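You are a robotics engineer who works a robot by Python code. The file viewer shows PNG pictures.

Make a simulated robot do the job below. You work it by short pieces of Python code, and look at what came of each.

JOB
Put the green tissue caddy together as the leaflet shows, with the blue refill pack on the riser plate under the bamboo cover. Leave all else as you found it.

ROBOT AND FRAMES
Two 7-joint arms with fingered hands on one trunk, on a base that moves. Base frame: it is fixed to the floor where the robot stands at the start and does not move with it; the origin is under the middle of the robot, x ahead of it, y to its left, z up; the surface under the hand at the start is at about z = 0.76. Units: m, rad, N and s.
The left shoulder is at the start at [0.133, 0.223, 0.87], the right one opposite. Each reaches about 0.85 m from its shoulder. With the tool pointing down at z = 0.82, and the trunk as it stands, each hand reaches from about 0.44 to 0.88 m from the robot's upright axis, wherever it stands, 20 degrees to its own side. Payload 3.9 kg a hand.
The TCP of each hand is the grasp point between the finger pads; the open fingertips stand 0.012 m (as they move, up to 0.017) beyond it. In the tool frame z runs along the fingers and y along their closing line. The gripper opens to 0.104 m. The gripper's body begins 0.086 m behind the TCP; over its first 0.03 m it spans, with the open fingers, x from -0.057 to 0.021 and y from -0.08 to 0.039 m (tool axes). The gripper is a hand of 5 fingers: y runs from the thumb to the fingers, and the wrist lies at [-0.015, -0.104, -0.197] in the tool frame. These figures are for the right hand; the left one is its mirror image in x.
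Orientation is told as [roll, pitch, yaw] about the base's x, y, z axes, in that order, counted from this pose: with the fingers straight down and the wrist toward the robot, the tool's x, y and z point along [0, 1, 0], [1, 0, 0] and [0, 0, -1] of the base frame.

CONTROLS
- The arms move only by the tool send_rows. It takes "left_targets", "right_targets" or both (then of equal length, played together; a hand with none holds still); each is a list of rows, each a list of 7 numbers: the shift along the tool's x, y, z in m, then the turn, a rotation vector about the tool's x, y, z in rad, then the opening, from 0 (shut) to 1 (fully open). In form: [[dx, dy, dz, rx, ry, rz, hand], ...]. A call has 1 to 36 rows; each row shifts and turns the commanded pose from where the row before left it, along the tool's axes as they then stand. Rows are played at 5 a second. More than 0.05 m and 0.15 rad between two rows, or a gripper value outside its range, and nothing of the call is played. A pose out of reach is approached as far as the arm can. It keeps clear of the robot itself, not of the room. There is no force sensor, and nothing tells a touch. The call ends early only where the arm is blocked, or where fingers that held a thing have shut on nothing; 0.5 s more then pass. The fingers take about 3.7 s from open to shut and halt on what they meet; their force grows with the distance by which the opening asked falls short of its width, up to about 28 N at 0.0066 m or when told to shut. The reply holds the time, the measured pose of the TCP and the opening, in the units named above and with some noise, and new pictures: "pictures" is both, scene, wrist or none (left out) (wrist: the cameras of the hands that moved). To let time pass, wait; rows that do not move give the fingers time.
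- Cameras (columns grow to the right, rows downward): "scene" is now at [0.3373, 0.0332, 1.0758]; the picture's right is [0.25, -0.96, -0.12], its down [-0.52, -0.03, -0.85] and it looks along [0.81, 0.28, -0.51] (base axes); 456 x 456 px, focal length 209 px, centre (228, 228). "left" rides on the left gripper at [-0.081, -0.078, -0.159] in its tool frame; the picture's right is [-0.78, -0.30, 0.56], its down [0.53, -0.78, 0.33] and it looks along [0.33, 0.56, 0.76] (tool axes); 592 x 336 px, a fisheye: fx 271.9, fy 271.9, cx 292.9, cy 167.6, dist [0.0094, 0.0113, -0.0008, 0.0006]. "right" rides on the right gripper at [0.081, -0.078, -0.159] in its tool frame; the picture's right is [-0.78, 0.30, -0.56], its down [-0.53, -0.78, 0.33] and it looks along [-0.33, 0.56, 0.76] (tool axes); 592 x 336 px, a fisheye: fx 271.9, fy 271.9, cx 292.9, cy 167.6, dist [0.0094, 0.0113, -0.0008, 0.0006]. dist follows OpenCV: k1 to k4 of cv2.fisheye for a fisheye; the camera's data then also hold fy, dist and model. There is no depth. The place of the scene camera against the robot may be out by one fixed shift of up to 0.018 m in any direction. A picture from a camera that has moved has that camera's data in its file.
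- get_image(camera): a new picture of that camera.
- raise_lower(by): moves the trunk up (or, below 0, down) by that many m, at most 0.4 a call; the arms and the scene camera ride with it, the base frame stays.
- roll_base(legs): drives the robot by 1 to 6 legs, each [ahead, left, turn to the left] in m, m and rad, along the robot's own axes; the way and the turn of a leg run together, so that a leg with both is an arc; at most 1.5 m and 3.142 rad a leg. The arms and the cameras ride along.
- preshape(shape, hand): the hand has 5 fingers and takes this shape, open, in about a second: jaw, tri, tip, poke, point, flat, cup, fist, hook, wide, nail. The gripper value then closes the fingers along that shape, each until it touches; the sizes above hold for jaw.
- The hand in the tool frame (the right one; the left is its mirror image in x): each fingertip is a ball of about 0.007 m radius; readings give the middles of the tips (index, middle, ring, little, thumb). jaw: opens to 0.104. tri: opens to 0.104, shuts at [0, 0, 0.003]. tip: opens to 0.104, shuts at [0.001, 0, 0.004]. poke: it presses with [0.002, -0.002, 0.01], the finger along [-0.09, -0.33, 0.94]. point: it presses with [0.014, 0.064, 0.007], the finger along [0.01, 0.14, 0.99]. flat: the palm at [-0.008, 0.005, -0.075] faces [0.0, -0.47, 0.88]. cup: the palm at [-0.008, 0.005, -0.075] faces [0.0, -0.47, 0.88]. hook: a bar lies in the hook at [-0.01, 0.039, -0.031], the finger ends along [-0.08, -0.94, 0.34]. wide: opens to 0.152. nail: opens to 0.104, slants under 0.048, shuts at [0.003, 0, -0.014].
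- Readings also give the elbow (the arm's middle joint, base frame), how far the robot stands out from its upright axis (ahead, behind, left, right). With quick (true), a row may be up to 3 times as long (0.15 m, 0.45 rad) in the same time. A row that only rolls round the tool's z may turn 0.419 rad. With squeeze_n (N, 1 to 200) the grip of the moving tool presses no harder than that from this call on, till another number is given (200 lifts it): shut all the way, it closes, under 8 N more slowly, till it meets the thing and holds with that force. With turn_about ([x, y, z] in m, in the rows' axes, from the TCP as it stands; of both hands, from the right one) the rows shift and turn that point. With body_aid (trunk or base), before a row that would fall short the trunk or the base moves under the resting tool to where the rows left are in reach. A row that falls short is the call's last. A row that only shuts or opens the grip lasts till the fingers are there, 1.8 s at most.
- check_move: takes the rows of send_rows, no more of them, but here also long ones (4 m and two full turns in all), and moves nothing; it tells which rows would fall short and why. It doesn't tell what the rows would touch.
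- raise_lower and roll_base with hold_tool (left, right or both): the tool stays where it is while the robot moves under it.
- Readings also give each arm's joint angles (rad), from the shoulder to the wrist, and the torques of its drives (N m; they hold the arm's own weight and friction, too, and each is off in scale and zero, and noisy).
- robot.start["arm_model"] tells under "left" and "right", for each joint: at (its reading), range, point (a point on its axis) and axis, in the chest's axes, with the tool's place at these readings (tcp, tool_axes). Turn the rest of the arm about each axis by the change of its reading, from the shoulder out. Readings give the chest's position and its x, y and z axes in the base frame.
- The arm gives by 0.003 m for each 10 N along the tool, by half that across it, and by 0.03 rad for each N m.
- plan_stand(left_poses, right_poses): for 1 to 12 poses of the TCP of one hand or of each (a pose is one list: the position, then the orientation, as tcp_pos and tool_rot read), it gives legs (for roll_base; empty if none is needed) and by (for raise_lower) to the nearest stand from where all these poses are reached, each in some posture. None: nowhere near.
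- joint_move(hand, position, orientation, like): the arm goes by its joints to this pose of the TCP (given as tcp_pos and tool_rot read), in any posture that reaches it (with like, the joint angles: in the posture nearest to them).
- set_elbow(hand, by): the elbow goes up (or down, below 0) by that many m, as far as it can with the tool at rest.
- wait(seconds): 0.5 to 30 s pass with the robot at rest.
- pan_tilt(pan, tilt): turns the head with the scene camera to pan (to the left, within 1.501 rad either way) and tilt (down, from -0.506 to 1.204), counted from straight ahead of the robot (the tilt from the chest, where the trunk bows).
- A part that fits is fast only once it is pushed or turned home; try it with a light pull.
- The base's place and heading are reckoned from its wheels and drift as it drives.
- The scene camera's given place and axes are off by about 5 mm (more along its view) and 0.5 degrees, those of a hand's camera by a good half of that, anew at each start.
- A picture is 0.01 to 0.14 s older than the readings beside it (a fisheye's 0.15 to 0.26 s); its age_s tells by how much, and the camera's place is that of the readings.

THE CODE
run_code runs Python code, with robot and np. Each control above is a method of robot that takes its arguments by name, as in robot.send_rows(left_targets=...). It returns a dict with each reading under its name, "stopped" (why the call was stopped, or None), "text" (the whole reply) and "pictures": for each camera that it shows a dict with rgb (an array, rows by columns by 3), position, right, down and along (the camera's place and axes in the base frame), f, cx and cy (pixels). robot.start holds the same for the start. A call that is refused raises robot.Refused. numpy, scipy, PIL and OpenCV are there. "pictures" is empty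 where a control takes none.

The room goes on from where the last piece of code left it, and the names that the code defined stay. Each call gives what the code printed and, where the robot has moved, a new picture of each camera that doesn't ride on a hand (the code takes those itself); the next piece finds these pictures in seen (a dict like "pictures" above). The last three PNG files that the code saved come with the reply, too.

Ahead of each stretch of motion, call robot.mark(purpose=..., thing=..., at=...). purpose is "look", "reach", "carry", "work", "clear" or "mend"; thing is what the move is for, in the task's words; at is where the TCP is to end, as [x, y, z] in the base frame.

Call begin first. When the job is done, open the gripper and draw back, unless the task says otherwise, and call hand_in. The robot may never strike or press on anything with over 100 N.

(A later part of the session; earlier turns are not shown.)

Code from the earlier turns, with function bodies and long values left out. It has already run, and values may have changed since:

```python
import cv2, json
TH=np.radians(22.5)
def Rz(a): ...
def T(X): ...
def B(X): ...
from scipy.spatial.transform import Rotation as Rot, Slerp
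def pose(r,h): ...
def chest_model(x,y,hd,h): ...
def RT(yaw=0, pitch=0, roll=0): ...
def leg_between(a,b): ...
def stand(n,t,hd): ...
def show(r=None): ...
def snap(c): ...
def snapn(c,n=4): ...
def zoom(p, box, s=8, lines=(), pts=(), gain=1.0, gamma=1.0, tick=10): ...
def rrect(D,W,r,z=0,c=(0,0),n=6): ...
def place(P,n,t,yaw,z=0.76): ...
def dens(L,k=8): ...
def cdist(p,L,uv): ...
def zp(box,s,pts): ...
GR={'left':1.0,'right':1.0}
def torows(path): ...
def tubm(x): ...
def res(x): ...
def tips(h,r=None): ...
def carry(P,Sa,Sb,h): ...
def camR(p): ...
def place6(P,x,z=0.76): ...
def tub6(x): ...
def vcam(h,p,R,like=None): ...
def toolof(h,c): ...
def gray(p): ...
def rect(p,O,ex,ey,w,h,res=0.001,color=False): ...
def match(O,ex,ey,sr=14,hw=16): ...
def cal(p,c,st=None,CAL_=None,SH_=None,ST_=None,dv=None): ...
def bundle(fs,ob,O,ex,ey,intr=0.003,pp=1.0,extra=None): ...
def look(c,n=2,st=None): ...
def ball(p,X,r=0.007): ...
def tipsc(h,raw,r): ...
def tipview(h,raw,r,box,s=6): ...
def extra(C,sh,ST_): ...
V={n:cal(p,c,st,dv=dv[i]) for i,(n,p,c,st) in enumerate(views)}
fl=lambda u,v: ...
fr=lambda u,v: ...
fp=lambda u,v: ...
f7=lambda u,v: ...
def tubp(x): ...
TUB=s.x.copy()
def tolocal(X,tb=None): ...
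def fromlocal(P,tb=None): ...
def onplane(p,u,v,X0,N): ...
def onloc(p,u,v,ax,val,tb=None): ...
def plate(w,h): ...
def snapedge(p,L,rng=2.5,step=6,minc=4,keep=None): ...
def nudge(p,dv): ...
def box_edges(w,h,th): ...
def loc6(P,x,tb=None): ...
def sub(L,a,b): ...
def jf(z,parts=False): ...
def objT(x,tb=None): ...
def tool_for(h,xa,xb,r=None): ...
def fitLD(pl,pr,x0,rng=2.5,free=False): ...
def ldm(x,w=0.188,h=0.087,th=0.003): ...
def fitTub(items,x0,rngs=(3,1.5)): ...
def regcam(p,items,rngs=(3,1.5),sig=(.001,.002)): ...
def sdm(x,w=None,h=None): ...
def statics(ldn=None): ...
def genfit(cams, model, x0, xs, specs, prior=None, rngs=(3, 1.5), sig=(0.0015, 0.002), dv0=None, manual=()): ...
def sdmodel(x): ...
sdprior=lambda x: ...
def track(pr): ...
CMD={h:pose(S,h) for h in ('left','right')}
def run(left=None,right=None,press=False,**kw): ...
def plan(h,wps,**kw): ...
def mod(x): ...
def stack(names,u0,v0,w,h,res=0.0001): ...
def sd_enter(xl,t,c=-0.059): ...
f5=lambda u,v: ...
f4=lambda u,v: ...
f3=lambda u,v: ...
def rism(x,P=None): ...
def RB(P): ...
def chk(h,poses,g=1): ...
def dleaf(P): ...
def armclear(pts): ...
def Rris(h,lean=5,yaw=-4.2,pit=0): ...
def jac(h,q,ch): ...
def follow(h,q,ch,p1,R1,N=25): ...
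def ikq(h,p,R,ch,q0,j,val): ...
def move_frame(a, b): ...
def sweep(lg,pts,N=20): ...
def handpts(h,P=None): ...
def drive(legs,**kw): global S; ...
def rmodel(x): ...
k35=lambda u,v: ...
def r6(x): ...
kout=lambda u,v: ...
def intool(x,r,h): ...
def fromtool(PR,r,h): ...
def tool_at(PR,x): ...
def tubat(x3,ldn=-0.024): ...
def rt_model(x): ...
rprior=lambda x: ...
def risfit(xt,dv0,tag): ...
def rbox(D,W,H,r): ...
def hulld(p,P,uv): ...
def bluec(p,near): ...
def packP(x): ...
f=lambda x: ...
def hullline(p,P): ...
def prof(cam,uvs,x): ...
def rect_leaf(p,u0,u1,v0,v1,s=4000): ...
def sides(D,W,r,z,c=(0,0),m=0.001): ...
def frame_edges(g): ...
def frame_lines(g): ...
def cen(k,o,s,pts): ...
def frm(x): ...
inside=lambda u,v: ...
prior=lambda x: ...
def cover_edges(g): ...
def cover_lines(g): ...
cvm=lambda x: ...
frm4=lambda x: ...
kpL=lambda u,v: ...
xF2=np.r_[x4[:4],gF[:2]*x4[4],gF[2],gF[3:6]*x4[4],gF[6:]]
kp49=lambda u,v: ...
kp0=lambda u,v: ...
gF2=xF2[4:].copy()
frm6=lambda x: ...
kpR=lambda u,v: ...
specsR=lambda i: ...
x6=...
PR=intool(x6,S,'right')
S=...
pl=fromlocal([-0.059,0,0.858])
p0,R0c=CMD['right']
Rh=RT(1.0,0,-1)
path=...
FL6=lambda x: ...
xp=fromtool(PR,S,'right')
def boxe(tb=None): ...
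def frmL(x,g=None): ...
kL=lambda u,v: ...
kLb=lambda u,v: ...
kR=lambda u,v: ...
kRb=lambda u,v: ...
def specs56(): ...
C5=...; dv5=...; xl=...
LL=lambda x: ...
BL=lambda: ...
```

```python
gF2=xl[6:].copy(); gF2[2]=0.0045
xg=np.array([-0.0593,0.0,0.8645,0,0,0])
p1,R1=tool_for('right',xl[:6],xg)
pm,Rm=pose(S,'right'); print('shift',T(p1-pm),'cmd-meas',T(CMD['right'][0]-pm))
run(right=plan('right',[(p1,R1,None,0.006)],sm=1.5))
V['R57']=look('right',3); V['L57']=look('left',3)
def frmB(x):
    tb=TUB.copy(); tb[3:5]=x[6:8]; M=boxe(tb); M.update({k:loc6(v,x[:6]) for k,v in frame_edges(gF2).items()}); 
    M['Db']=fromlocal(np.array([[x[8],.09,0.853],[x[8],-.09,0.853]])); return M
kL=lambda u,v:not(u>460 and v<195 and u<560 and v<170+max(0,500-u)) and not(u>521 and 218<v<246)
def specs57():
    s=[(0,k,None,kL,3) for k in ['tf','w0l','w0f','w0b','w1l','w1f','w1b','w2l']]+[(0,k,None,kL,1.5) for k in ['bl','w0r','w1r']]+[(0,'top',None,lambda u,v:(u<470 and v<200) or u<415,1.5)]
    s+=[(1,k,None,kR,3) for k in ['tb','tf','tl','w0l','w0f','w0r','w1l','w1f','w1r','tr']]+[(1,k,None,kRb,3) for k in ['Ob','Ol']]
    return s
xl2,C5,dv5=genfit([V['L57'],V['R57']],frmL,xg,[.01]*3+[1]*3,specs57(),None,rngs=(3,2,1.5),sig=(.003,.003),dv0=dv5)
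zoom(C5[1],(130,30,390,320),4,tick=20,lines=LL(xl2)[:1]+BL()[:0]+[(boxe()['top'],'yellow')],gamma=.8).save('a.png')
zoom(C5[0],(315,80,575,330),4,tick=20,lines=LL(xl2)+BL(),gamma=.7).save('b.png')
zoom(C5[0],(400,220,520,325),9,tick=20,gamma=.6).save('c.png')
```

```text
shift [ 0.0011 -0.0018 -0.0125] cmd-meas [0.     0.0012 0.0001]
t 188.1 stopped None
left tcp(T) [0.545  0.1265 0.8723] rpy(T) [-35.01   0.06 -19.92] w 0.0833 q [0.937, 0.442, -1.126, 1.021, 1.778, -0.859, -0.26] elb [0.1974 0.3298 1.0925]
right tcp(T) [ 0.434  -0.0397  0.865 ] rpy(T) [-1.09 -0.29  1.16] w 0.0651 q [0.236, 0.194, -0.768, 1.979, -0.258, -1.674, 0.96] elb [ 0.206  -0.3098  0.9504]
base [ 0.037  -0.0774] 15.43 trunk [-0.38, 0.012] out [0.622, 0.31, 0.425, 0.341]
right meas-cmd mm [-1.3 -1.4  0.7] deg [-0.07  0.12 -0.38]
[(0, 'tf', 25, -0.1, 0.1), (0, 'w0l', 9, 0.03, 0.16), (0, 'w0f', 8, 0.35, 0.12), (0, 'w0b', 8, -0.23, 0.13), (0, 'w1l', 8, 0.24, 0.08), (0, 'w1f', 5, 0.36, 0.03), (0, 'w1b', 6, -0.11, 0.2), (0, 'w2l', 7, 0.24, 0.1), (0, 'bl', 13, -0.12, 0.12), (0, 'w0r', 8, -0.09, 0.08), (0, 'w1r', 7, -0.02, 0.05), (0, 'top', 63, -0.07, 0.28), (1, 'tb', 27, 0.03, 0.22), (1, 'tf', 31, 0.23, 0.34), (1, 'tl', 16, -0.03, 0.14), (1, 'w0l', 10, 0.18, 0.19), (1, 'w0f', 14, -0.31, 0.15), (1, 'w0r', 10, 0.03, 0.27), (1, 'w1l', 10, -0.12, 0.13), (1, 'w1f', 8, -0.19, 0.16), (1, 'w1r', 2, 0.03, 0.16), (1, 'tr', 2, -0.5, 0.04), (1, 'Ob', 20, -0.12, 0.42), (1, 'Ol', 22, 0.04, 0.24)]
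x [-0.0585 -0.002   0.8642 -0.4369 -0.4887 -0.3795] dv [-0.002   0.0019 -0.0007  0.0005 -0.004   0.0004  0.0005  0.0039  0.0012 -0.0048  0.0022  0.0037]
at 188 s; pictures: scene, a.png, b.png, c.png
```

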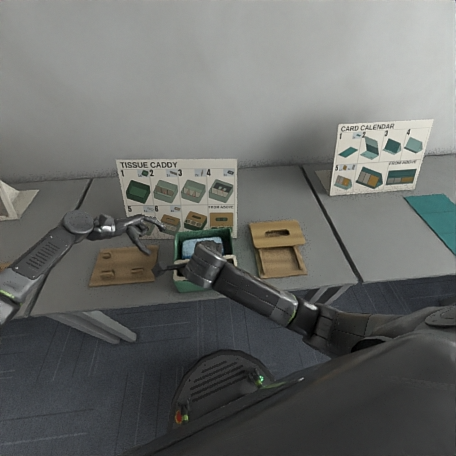

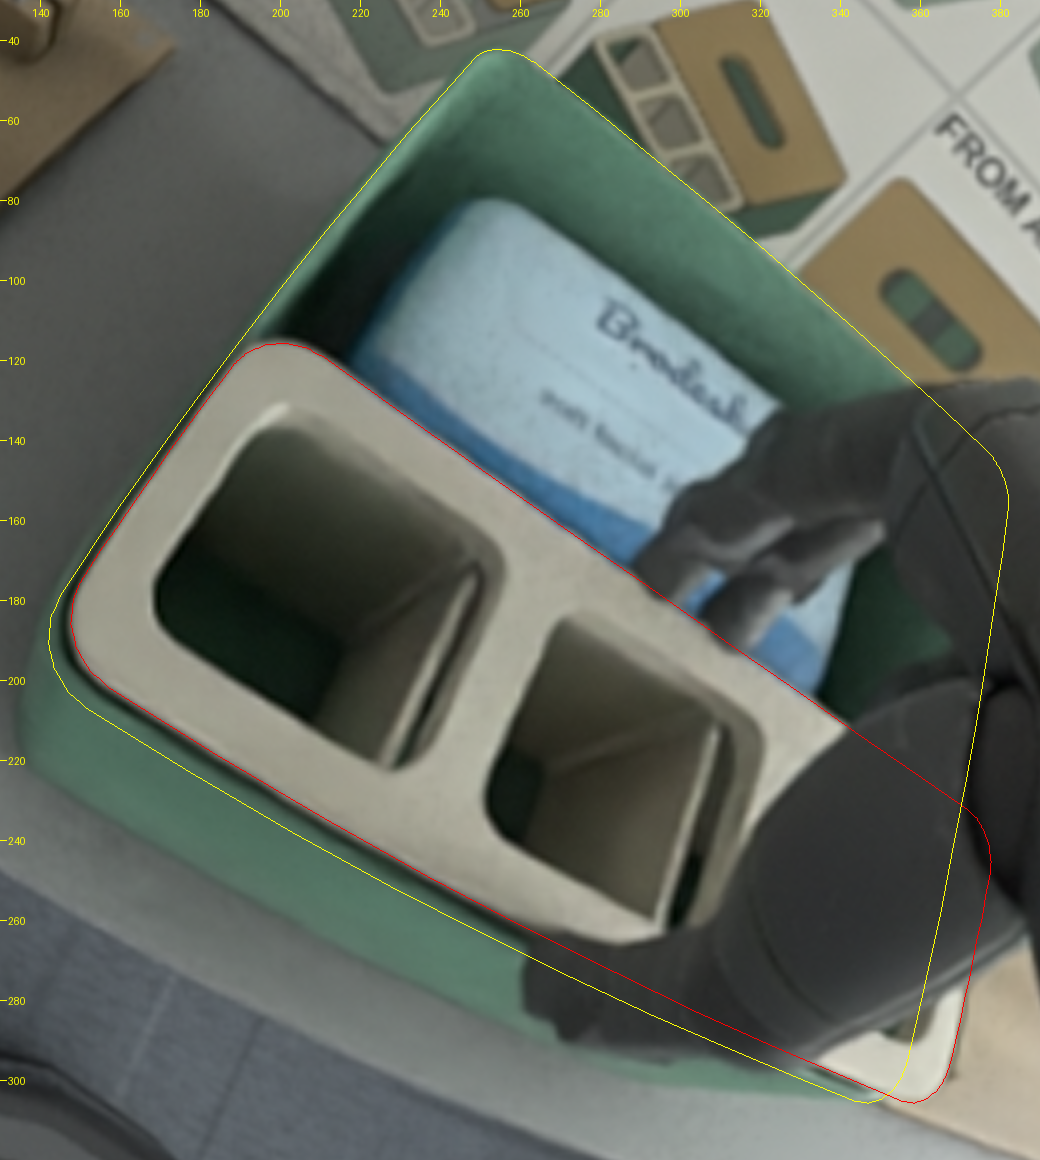

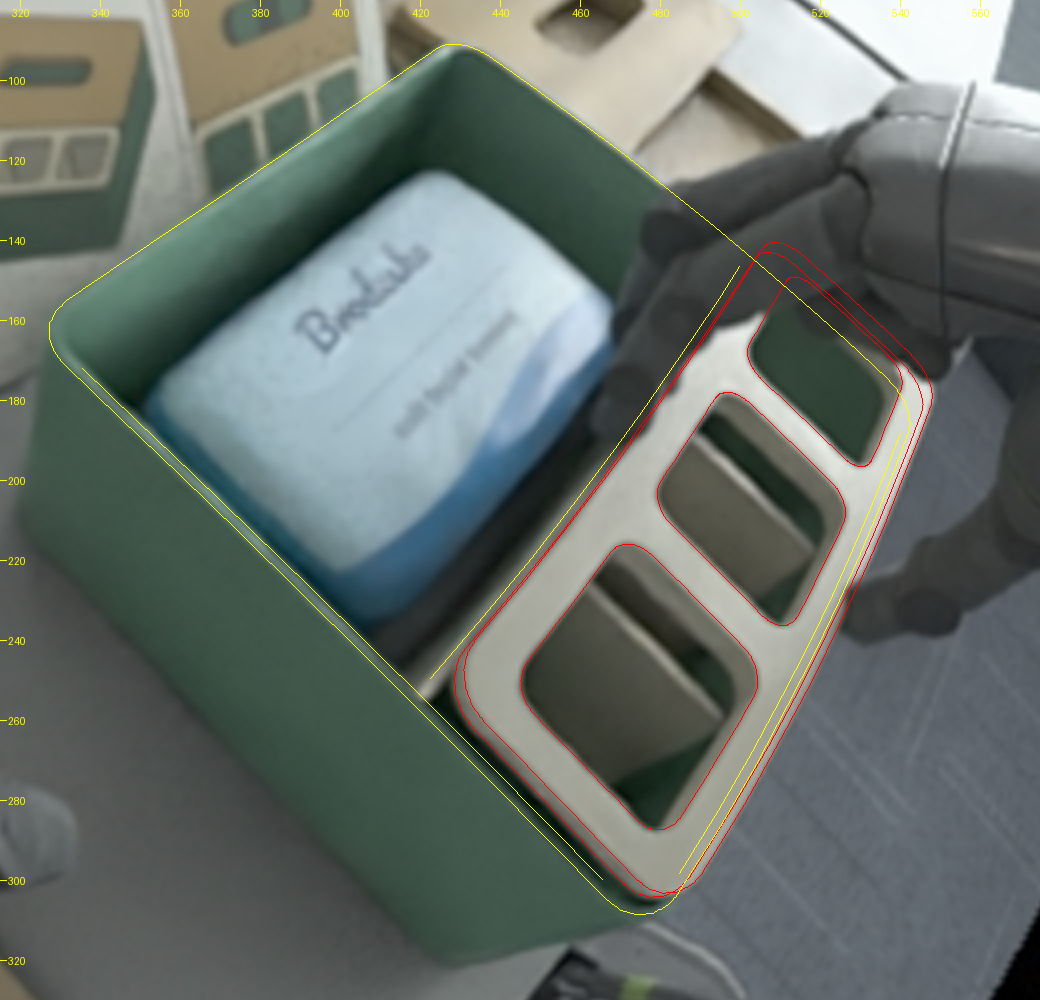

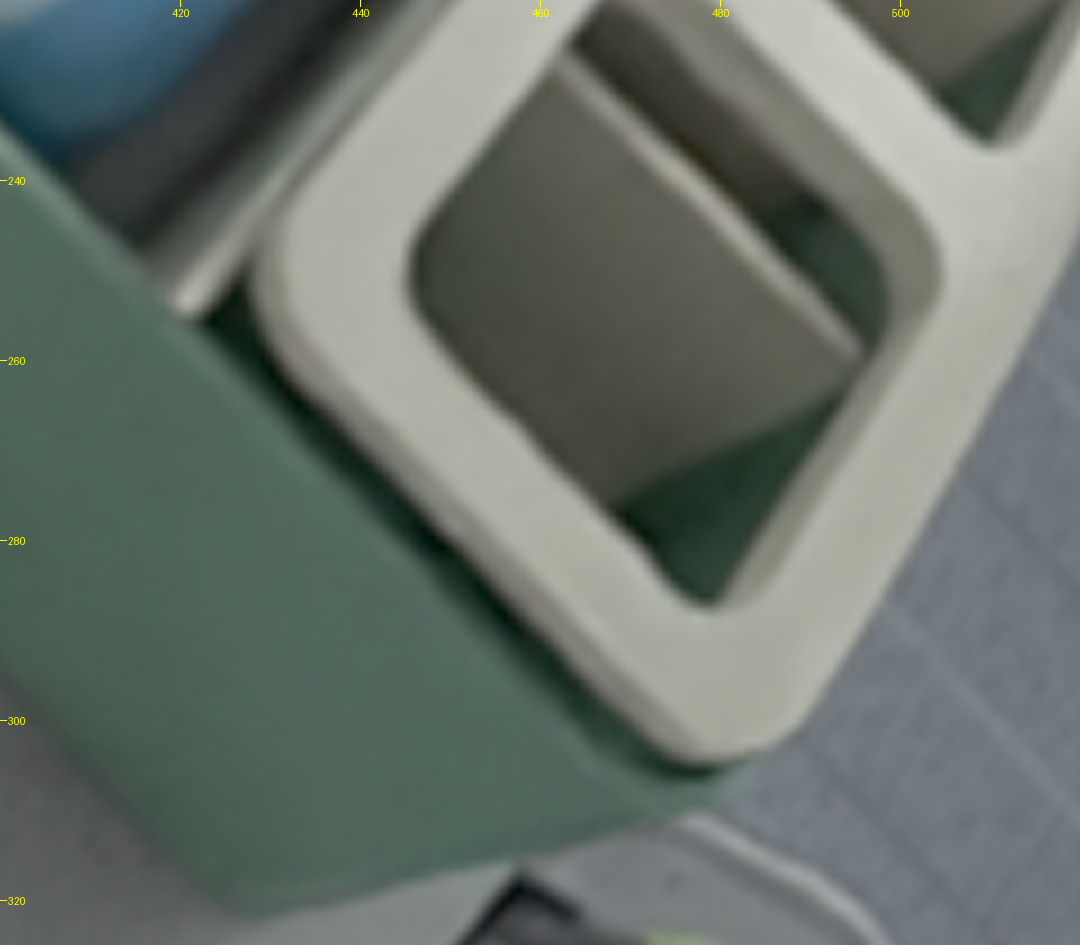

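```python
def rel(h,dp,drpy=(0,0,0),base=None):
    p,R=base or CMD[h]; Rb=Rz(TH+np.radians(TUB[2]))
    return p+Rb@np.array(dp,float), Rb@Rot.from_euler('xyz',drpy,degrees=True).as_matrix()@Rb.T@R
pa,Ra=rel('right',[-0.0003,0.0017,-0.0008],(0.2,0,0.35)); pb,Rb_=rel('right',[-0.0003,0.0017,-0.0032],(0.2,-0.2,0.35))
pm0=pose(S,'right')[0]
run(right=plan('right',[(pa,Ra,None,0.002,1),(pb,Rb_,None,0.002,1.5)],sm=1),press=True)
print('moved',T(pose(S,'right')[0]-pm0),S['right_fingertips'])
V['R58']=look('right',3); V['L58']=look('left',3)
xl3,C5,dv5=genfit([V['L58'],V['R58']],frmL,np.array([-0.059,0,0.8612,0,0,0]),[.01]*3+[1]*3,specs57(),None,rngs=(3,2,1.5),sig=(.003,.003),dv0=dv5)
zoom(C5[1],(130,30,390,320),4,tick=20,lines=LL(xl3)[:1]+[(boxe()['top'],'yellow')],gamma=.8).save('a.png')
zoom(C5[0],(400,150,560,325),6,tick=20,gamma=.6).save('c.png')
```

```text
t 189.0 stopped None
left tcp(T) [0.5449 0.1266 0.8723] rpy(T) [-35.01   0.06 -19.92] w 0.0833 q [0.937, 0.44, -1.126, 1.019, 1.778, -0.859, -0.26] elb [0.1974 0.3298 1.0925]
right tcp(T) [ 0.4359 -0.0386  0.8633] rpy(T) [-0.74 -0.69  1.74] w 0.0651 q [0.234, 0.197, -0.77, 1.977, -0.26, -1.655, 0.962] elb [ 0.2048 -0.3085  0.9547]
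base [ 0.037  -0.0774] 15.43 trunk [-0.38, 0.012] out [0.622, 0.31, 0.425, 0.342]
right meas-cmd mm [ 1.3 -1.6  2. ] deg [ 0.1  -0.12 -0.02]
moved [ 0.0019  0.0011 -0.0017] [[0.0089, 0.0387, 0.0043], [-0.0092, 0.0391, 0.0036], [-0.0248, -0.0041, -0.066], [-0.0366, -0.0064, -0.0691], [-0.0003, -0.0406, 0.0033]]
[(0, 'tf', 26, -0.2, 0.17), (0, 'w0l', 8, -0.22, 0.12), (0, 'w0f', 8, 0.43, 0.1), (0, 'w0b', 8, -0.14, 0.17), (0, 'w1l', 8, 0.2, 0.13), (0, 'w1f', 6, 0.32, 0.06), (0, 'w1b', 6, 0.01, 0.16), (0, 'w2l', 7, 0.28, 0.15), (0, 'bl', 13, 0.35, 0.23), (0, 'w0r', 8, -0.15, 0.1), (0, 'w1r', 7, -0.12, 0.13), (0, 'top', 64, 0.04, 0.25), (1, 'tb', 27, 0.08, 0.17), (1, 'tf', 32, 0.08, 0.2), (1, 'tl', 15, -0.2, 0.14), (1, 'w0l', 10, 0.26, 0.12), (1, 'w0f', 13, -0.16, 0.13), (1, 'w0r', 10, -0.15, 0.3), (1, 'w1l', 10, -0.01, 0.14), (1, 'w1f', 8, -0.18, 0.14), (1, 'w1r', 1, -0.59, 0.0), (1, 'tr', 2, 0.0, 0.02), (1, 'Ob', 19, -0.17, 0.48), (1, 'Ol', 20, 0.15, 0.26)]
x [-0.0599  0.002   0.8658 -0.7128  0.0145  0.3635] dv [-0.0039  0.001   0.0055  0.0127 -0.0004  0.     -0.0002  0.0037  0.0063 -0.0024  0.0235  0.0053]
at 189 s; pictures: scene, a.png, c.png
```

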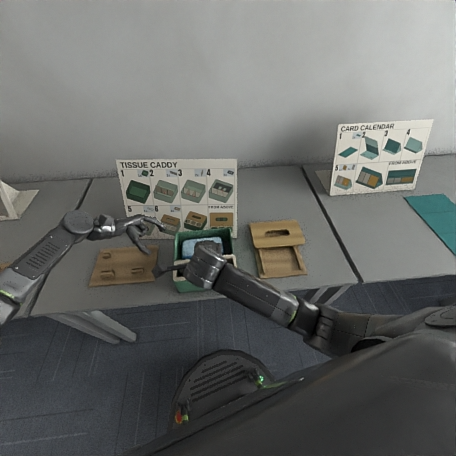

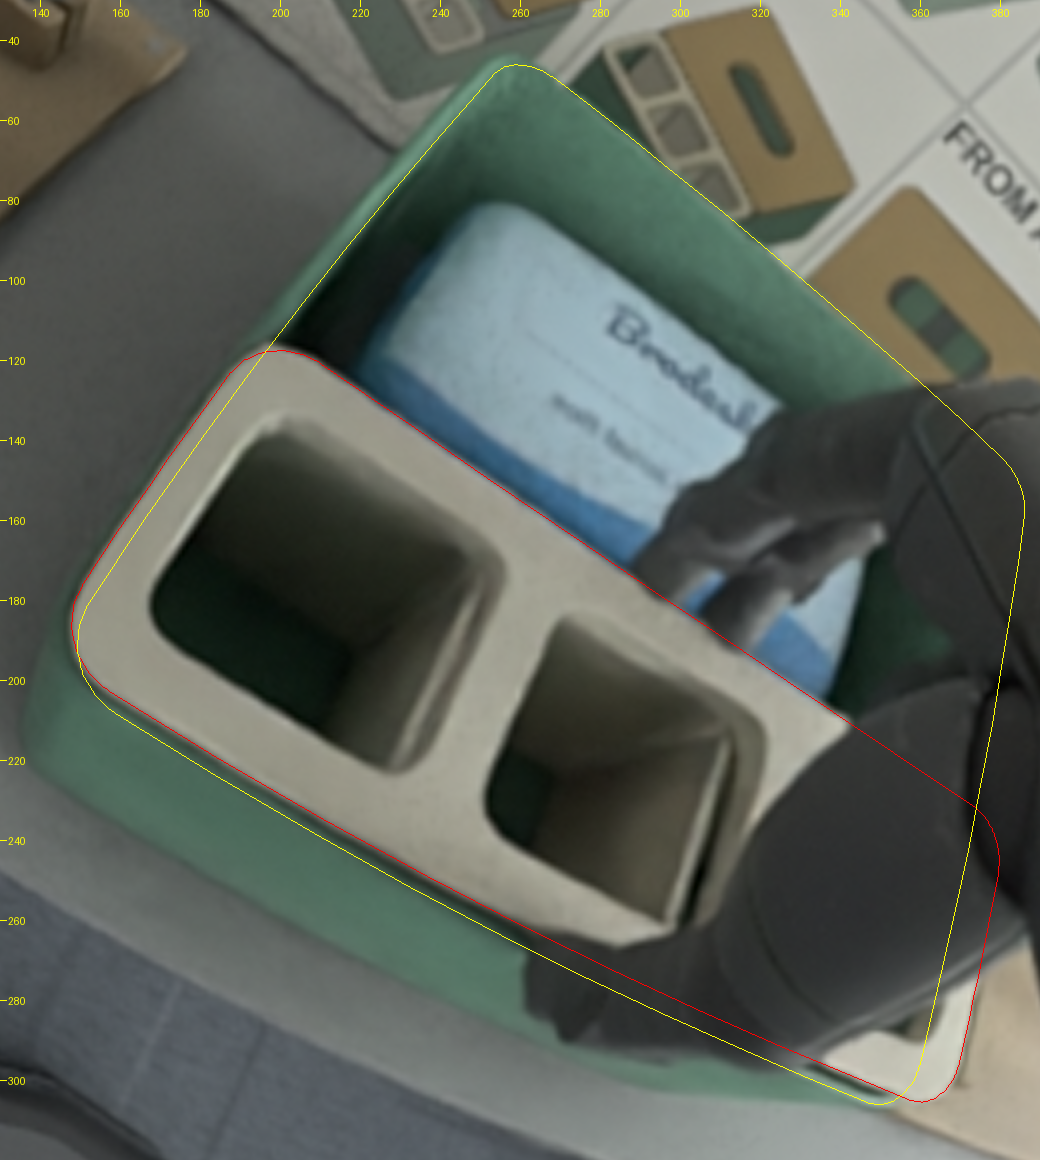

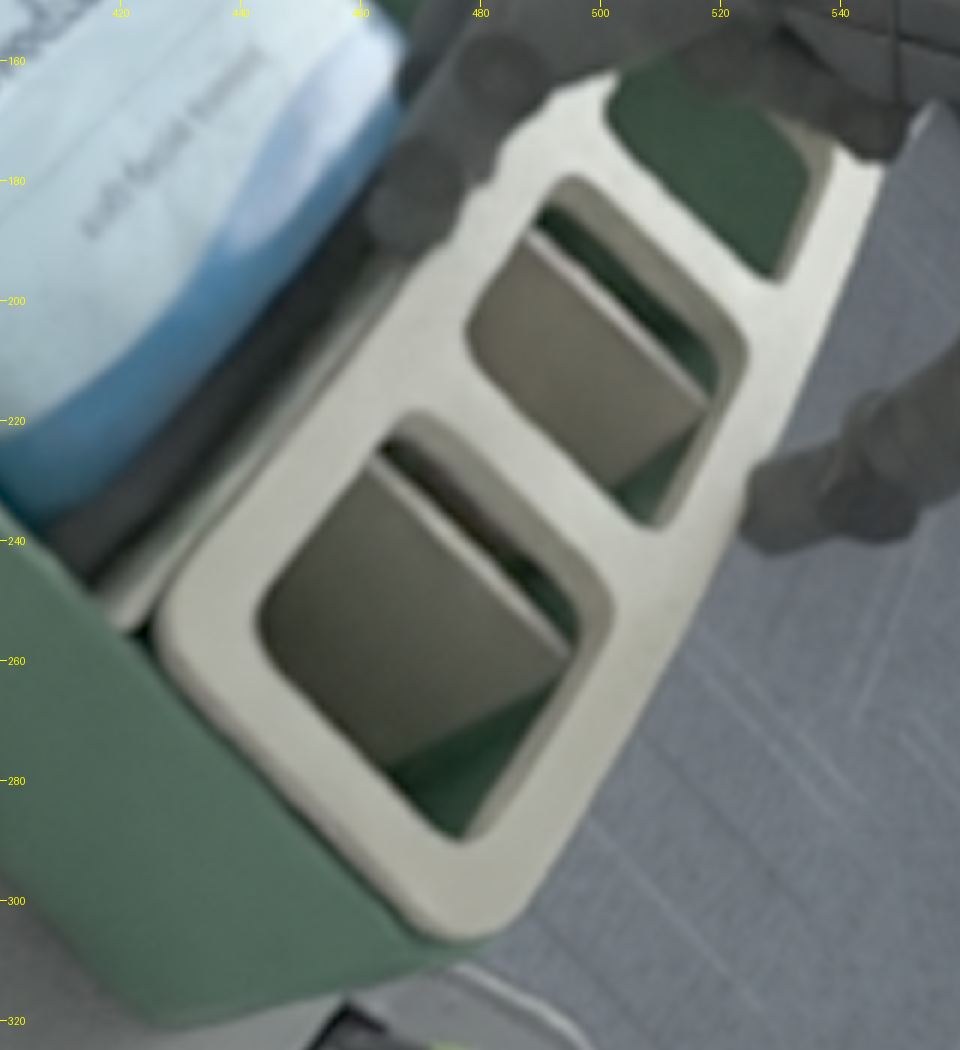

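```python
def green(p):
    q=dict(p); a=p['img']; g=(a[...,1]-a[...,0])/(a.sum(2)/3+20)*300; q['img']=np.repeat(np.clip(g,0,200)[...,None],3,2)/1.7; return q
def gman(i,cam,keys,rng=3):
    M=boxe(); return [(i,k,snapedge(green(cam),M[k],rng,step=4,keep=kp)) for k,kp in keys]
def shift(a,b,box):
    x0,y0,x1,y1=box; A=V[a]['img'][y0:y1,x0:x1].mean(2).astype(np.float32); Bb=V[b]['img'][y0:y1,x0:x1].mean(2).astype(np.float32)
    w=np.eye(2,3,dtype=np.float32); cc,w=cv2.findTransformECC(A,Bb,w,cv2.MOTION_TRANSLATION,(3,100,1e-5),None,1); return w[:,2].round(2)
for k in ['L50','L52','L53','L56','L57']: print(k,shift(k,'L58',(315,85,440,200)),shift(k,'L58',(80,30,260,110)))
# left camera from the view with the whole rim
_,Cl,dl=genfit([V['L53']],lambda x:boxe(),np.zeros(1),[1],[(0,'top',None,None,1.5),(0,'Df',None,None,1.5),(0,'Db',None,None,1.5)],lambda x:x,rngs=(1.5,1.5),sig=(.003,.003))
zoom(Cl[0],(315,80,575,330),4,tick=20,lines=BL(),gamma=.6).save('a.png')
zoom(green(V['R58']),(130,30,390,320),4,tick=20,lines=BL(),gain=2).save('b.png')
```

```text
L50 [-36.02  43.19] [-0.3   0.09]
L52 [-0.91  0.22] [-0.41  0.2 ]
L53 [ 0.33 -0.32] [ 0.77 -0.52]
L56 [-0.22  0.05] [-0.17  0.25]
L57 [-0.25  0.09] [-0.22  0.28]
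[(0, 'top', 132, -0.03, 0.29), (0, 'Df', 32, 0.37, 0.26), (0, 'Db', 32, -0.02, 0.25)]
x [0.] dv [-0.0008  0.0011  0.0012  0.0002  0.0033  0.0009]
at 189 s; pictures: a.png, b.png
```

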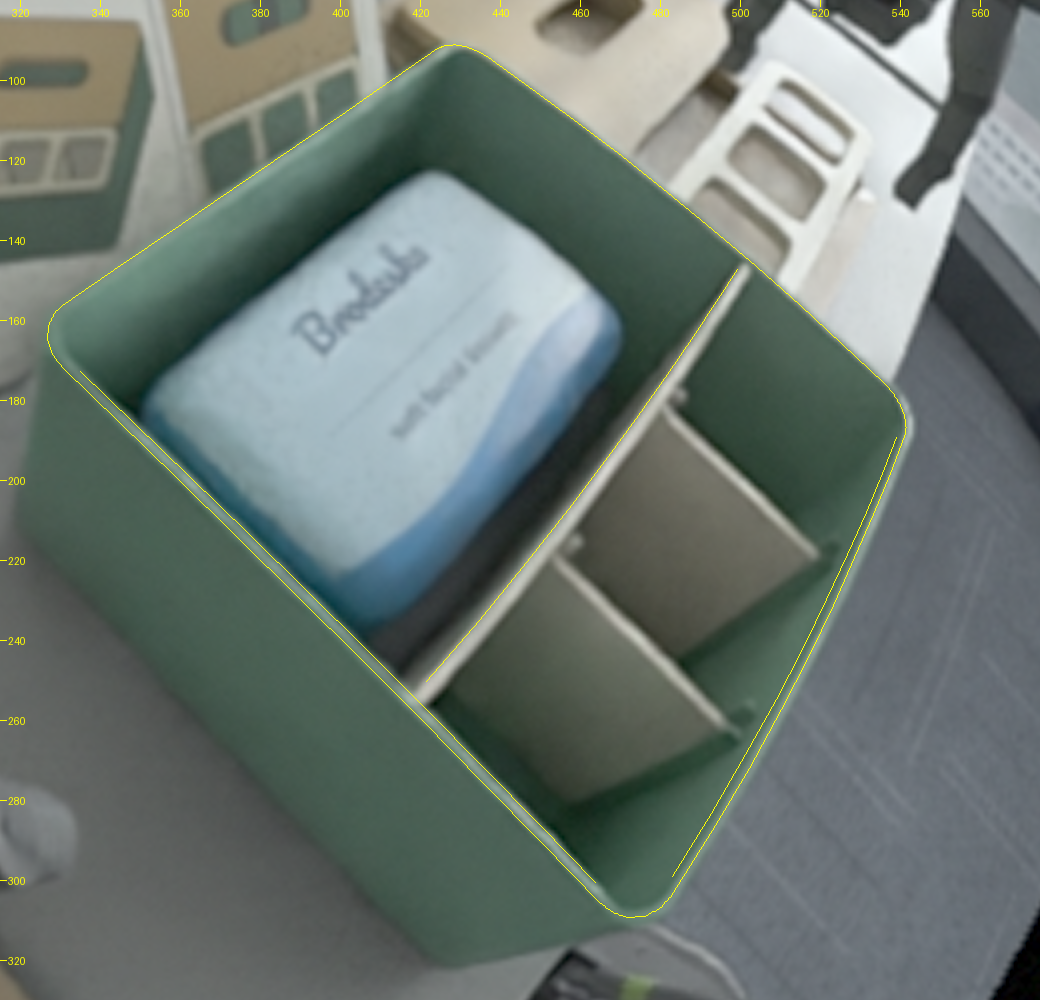

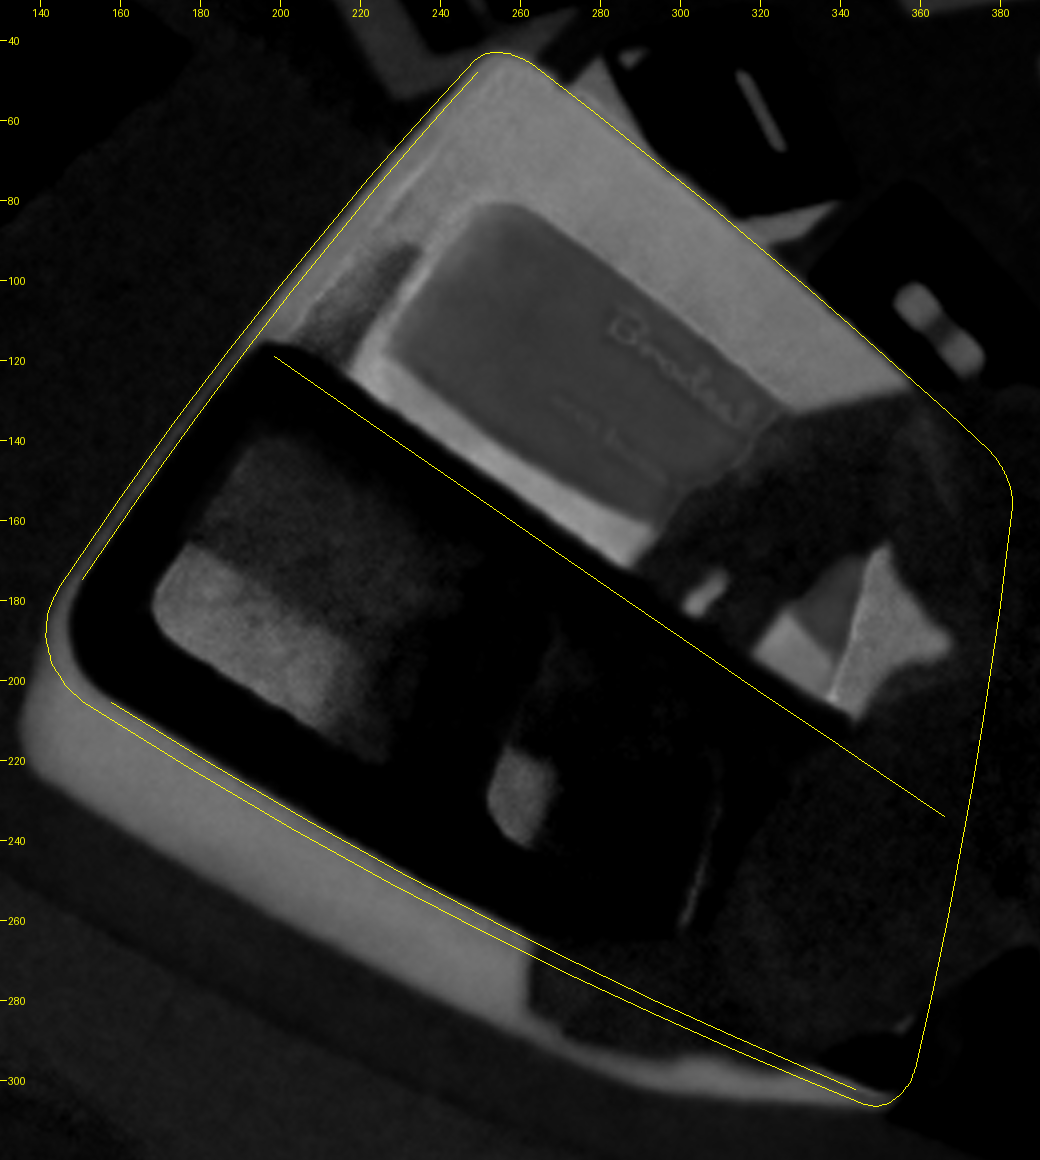

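```python
def fitframe(kl,kr,x0,kLf,kRf,kLbox,kRbox):
    cl,cr=V[kl],V[kr]
    man=gman(0,cr,[('Ol',kRbox),('Ob',lambda u,v:kRbox(u,v) and not(270<u<292 or 312<u<328))],4)
    _,Cr,dr=genfit([cr],lambda x:boxe(),np.zeros(1),[1],[],lambda x:x,rngs=(0,),sig=(.003,.003),manual=man)
    s=[(0,k,None,kLf,3) for k in ['tf','w0l','w0f','w0b','w1l','w1f','w1b','w2l']]+[(0,k,None,kLf,1.5) for k in ['w0r','w1r']]+[(0,'top',None,kLbox,1.5)]
    s+=[(1,k,None,kRf,3) for k in ['tb','tf','tl','w0l','w0f','w0r','w1l','w1f','w1r','tr']]+[(1,k,None,kRbox,1.2) for k in ['Ob','Ol']]
    return genfit([cl,cr],frmL,np.array(x0,float),[.01]*3+[1]*3,s,None,rngs=(3,2,1.5),sig=(.003,.003),dv0=np.r_[dl,dr])
xl3,C5,dv5=fitframe('L58','R58',[-0.059,0,0.8612,-0.7,0,0],kL,kR,lambda u,v:(u<470 and v<200) or u<415,lambda u,v:v<112 and u<335)
zoom(C5[1],(130,30,390,320),4,tick=20,lines=LL(xl3)[:1]+[(boxe()['top'],'yellow')],gamma=.8).save('a.png')
zoom(C5[0],(315,80,575,330),4,tick=20,lines=LL(xl3)+BL(),gamma=.7).save('b.png')
```

```text
[(0, 'Ol', 22, 0.01, 0.15), (0, 'Ob', 11, 0.01, 0.34)]
x [0.] dv [-0.0007  0.0006 -0.0004 -0.0001  0.      0.0015]
[(0, 'tf', 27, -0.1, 0.16), (0, 'w0l', 8, -0.15, 0.07), (0, 'w0f', 8, 0.56, 0.1), (0, 'w0b', 8, -0.29, 0.17), (0, 'w1l', 7, 0.23, 0.12), (0, 'w1f', 6, 0.31, 0.08), (0, 'w1b', 6, -0.23, 0.15), (0, 'w2l', 7, 0.29, 0.08), (0, 'w0r', 8, -0.1, 0.06), (0, 'w1r', 7, -0.1, 0.06), (0, 'top', 65, -0.06, 0.23), (1, 'tb', 26, -0.0, 0.16), (1, 'tf', 33, 0.11, 0.21), (1, 'tl', 15, -0.08, 0.12), (1, 'w0l', 10, 0.36, 0.12), (1, 'w0f', 13, -0.15, 0.14), (1, 'w0r', 10, -0.15, 0.27), (1, 'w1l', 10, -0.01, 0.17), (1, 'w1f', 9, -0.09, 0.14), (1, 'w1r', 1, -0.78, 0.0), (1, 'tr', 2, -0.15, 0.03), (1, 'Ob', 19, -0.09, 0.35), (1, 'Ol', 18, -0.05, 0.42)]
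x [-0.058  -0.0009  0.8625 -1.5151 -0.6011  0.3079] dv [-0.0014  0.0018 -0.0004 -0.0002 -0.0025  0.0001 -0.0004  0.0032  0.0003 -0.01    0.0027  0.0029]
at 189 s; pictures: a.png, b.png
```

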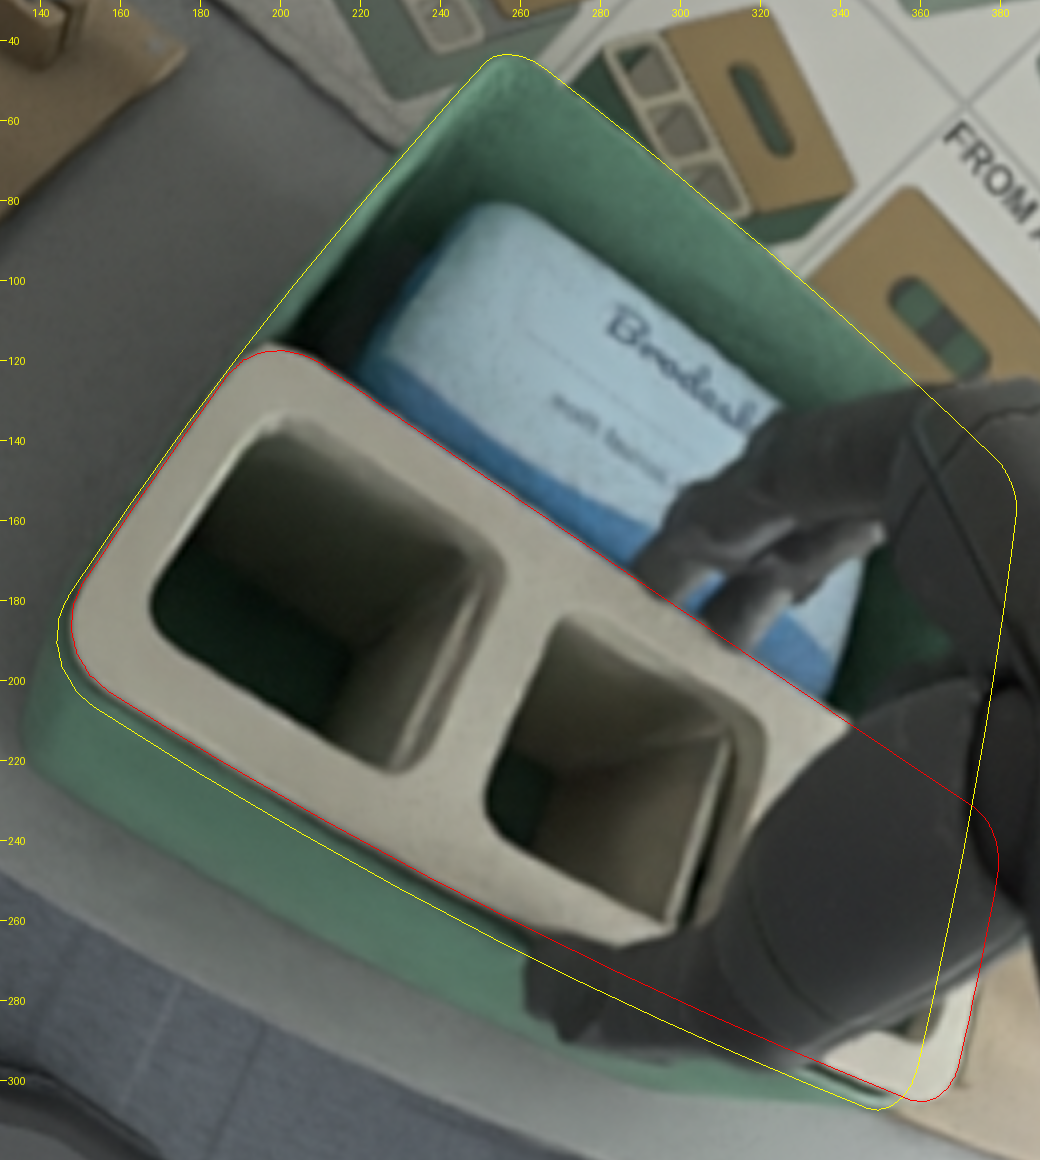

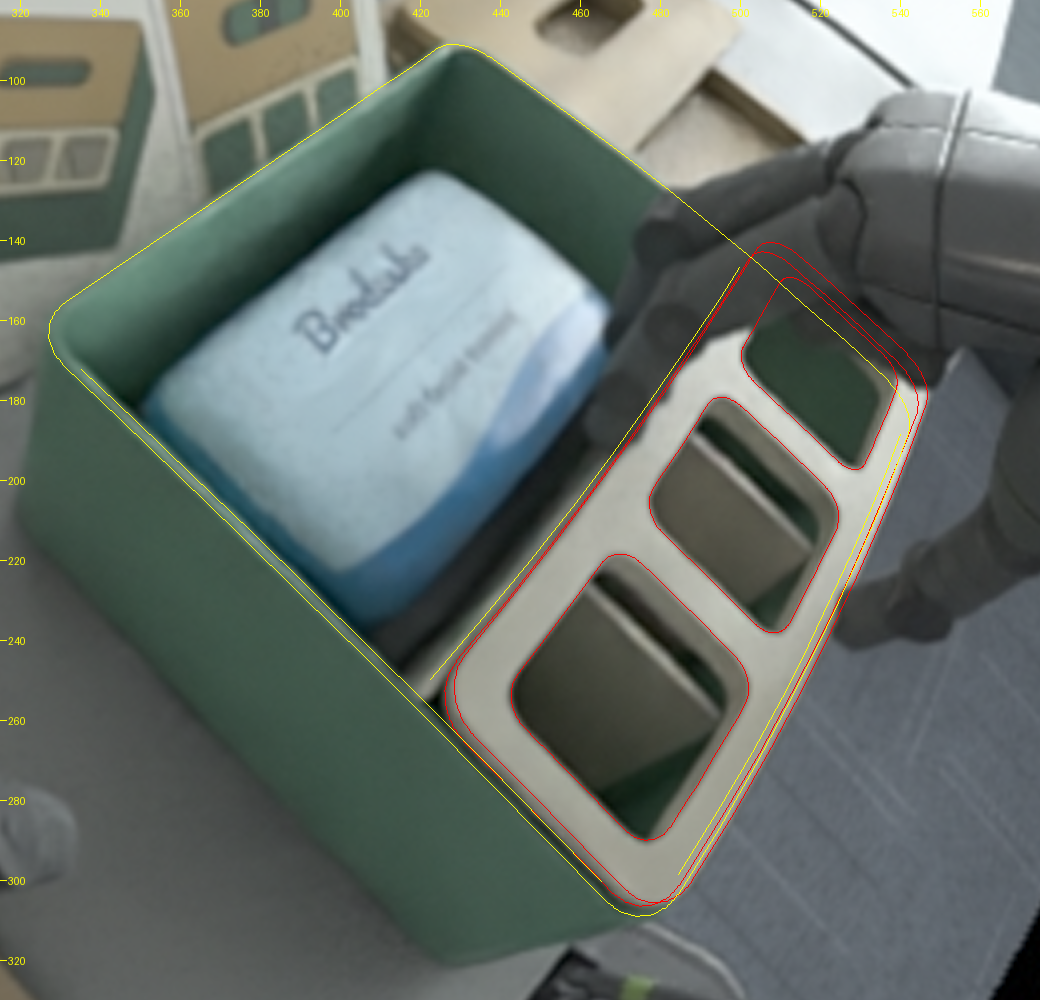

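```python
pa,Ra=rel('right',[-0.001,0.0014,0],(0.3,0,-0.3)); pb,Rb_=rel('right',[-0.001,0.0014,-0.0003],(1.5,0,-0.3))
pm0=pose(S,'right')[0]
run(right=plan('right',[(pa,Ra,None,0.002,1.5),(pb,Rb_,None,0.002,1.5)],sm=1),press=True)
print('moved',T(pose(S,'right')[0]-pm0),S['right_fingertips'])
V['R59']=look('right',3); V['L59']=look('left',3)
xl4,C5,dv5=fitframe('L59','R59',[-0.059,0,0.8615,-0.7,0,0],kL,kR,lambda u,v:(u<470 and v<200) or u<415,lambda u,v:v<112 and u<335)
print(shift('L58','L59',(315,85,440,200)),shift('L58','L59',(80,30,260,110)))
zoom(C5[1],(130,30,390,320),4,tick=20,gamma=.8).save('a.png')
zoom(C5[0],(400,150,560,325),6,tick=20,gamma=.6,lines=LL(xl4)[2:]).save('c.png')
```

```text
t 190.2 stopped None
left tcp(T) [0.5451 0.1264 0.8723] rpy(T) [-35.12   0.06 -19.81] w 0.0833 q [0.937, 0.44, -1.126, 1.019, 1.778, -0.859, -0.26] elb [0.1974 0.3298 1.0925]
right tcp(T) [ 0.4338 -0.0357  0.8616] rpy(T) [ 0.63 -0.69  1.62] w 0.0651 q [0.222, 0.199, -0.763, 1.983, -0.253, -1.639, 0.97] elb [ 0.2037 -0.3145  0.9532]
base [ 0.037  -0.0774] 15.43 trunk [-0.38, 0.012] out [0.622, 0.31, 0.424, 0.343]
right meas-cmd mm [ 0.3 -0.   0.6] deg [-0.02 -0.11  0.18]
moved [-0.002   0.0029 -0.0017] [[0.0089, 0.0387, 0.0043], [-0.0092, 0.0391, 0.0036], [-0.0248, -0.0041, -0.066], [-0.0366, -0.0064, -0.0691], [-0.0009, -0.0399, 0.0027]]
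[(0, 'Ol', 21, 0.02, 0.22), (0, 'Ob', 9, -0.01, 0.5)]
x [0.] dv [-0.     -0.0001 -0.0001 -0.0002 -0.0002  0.0021]
[(0, 'tf', 25, -0.11, 0.09), (0, 'w0l', 8, -0.23, 0.13), (0, 'w0f', 8, 0.6, 0.08), (0, 'w0b', 8, -0.25, 0.06), (0, 'w1l', 8, 0.16, 0.16), (0, 'w1f', 6, 0.34, 0.03), (0, 'w1b', 6, -0.15, 0.08), (0, 'w2l', 7, 0.23, 0.12), (0, 'w0r', 8, 0.03, 0.08), (0, 'w1r', 7, -0.1, 0.08), (0, 'top', 66, -0.06, 0.26), (1, 'tb', 26, 0.01, 0.2), (1, 'tf', 31, 0.08, 0.26), (1, 'tl', 15, -0.07, 0.09), (1, 'w0l', 10, 0.34, 0.11), (1, 'w0f', 13, -0.16, 0.16), (1, 'w0r', 10, -0.15, 0.1), (1, 'w1l', 10, 0.01, 0.1), (1, 'w1f', 9, -0.04, 0.15), (1, 'w1r', 1, -0.81, 0.0), (1, 'tr', 1, 0.03, 0.0), (1, 'Ob', 18, -0.07, 0.32), (1, 'Ol', 11, -0.03, 0.21)]
x [-0.0595  0.0012  0.8614 -0.3266 -0.1335  0.4642] dv [-0.0015  0.002  -0.0006 -0.0003 -0.0022  0.0006  0.0002  0.0029  0.     -0.0088  0.0011  0.0011]
[ 0.18 -0.05] [ 0.12 -0.18]
at 190 s; pictures: scene, a.png, c.png
```

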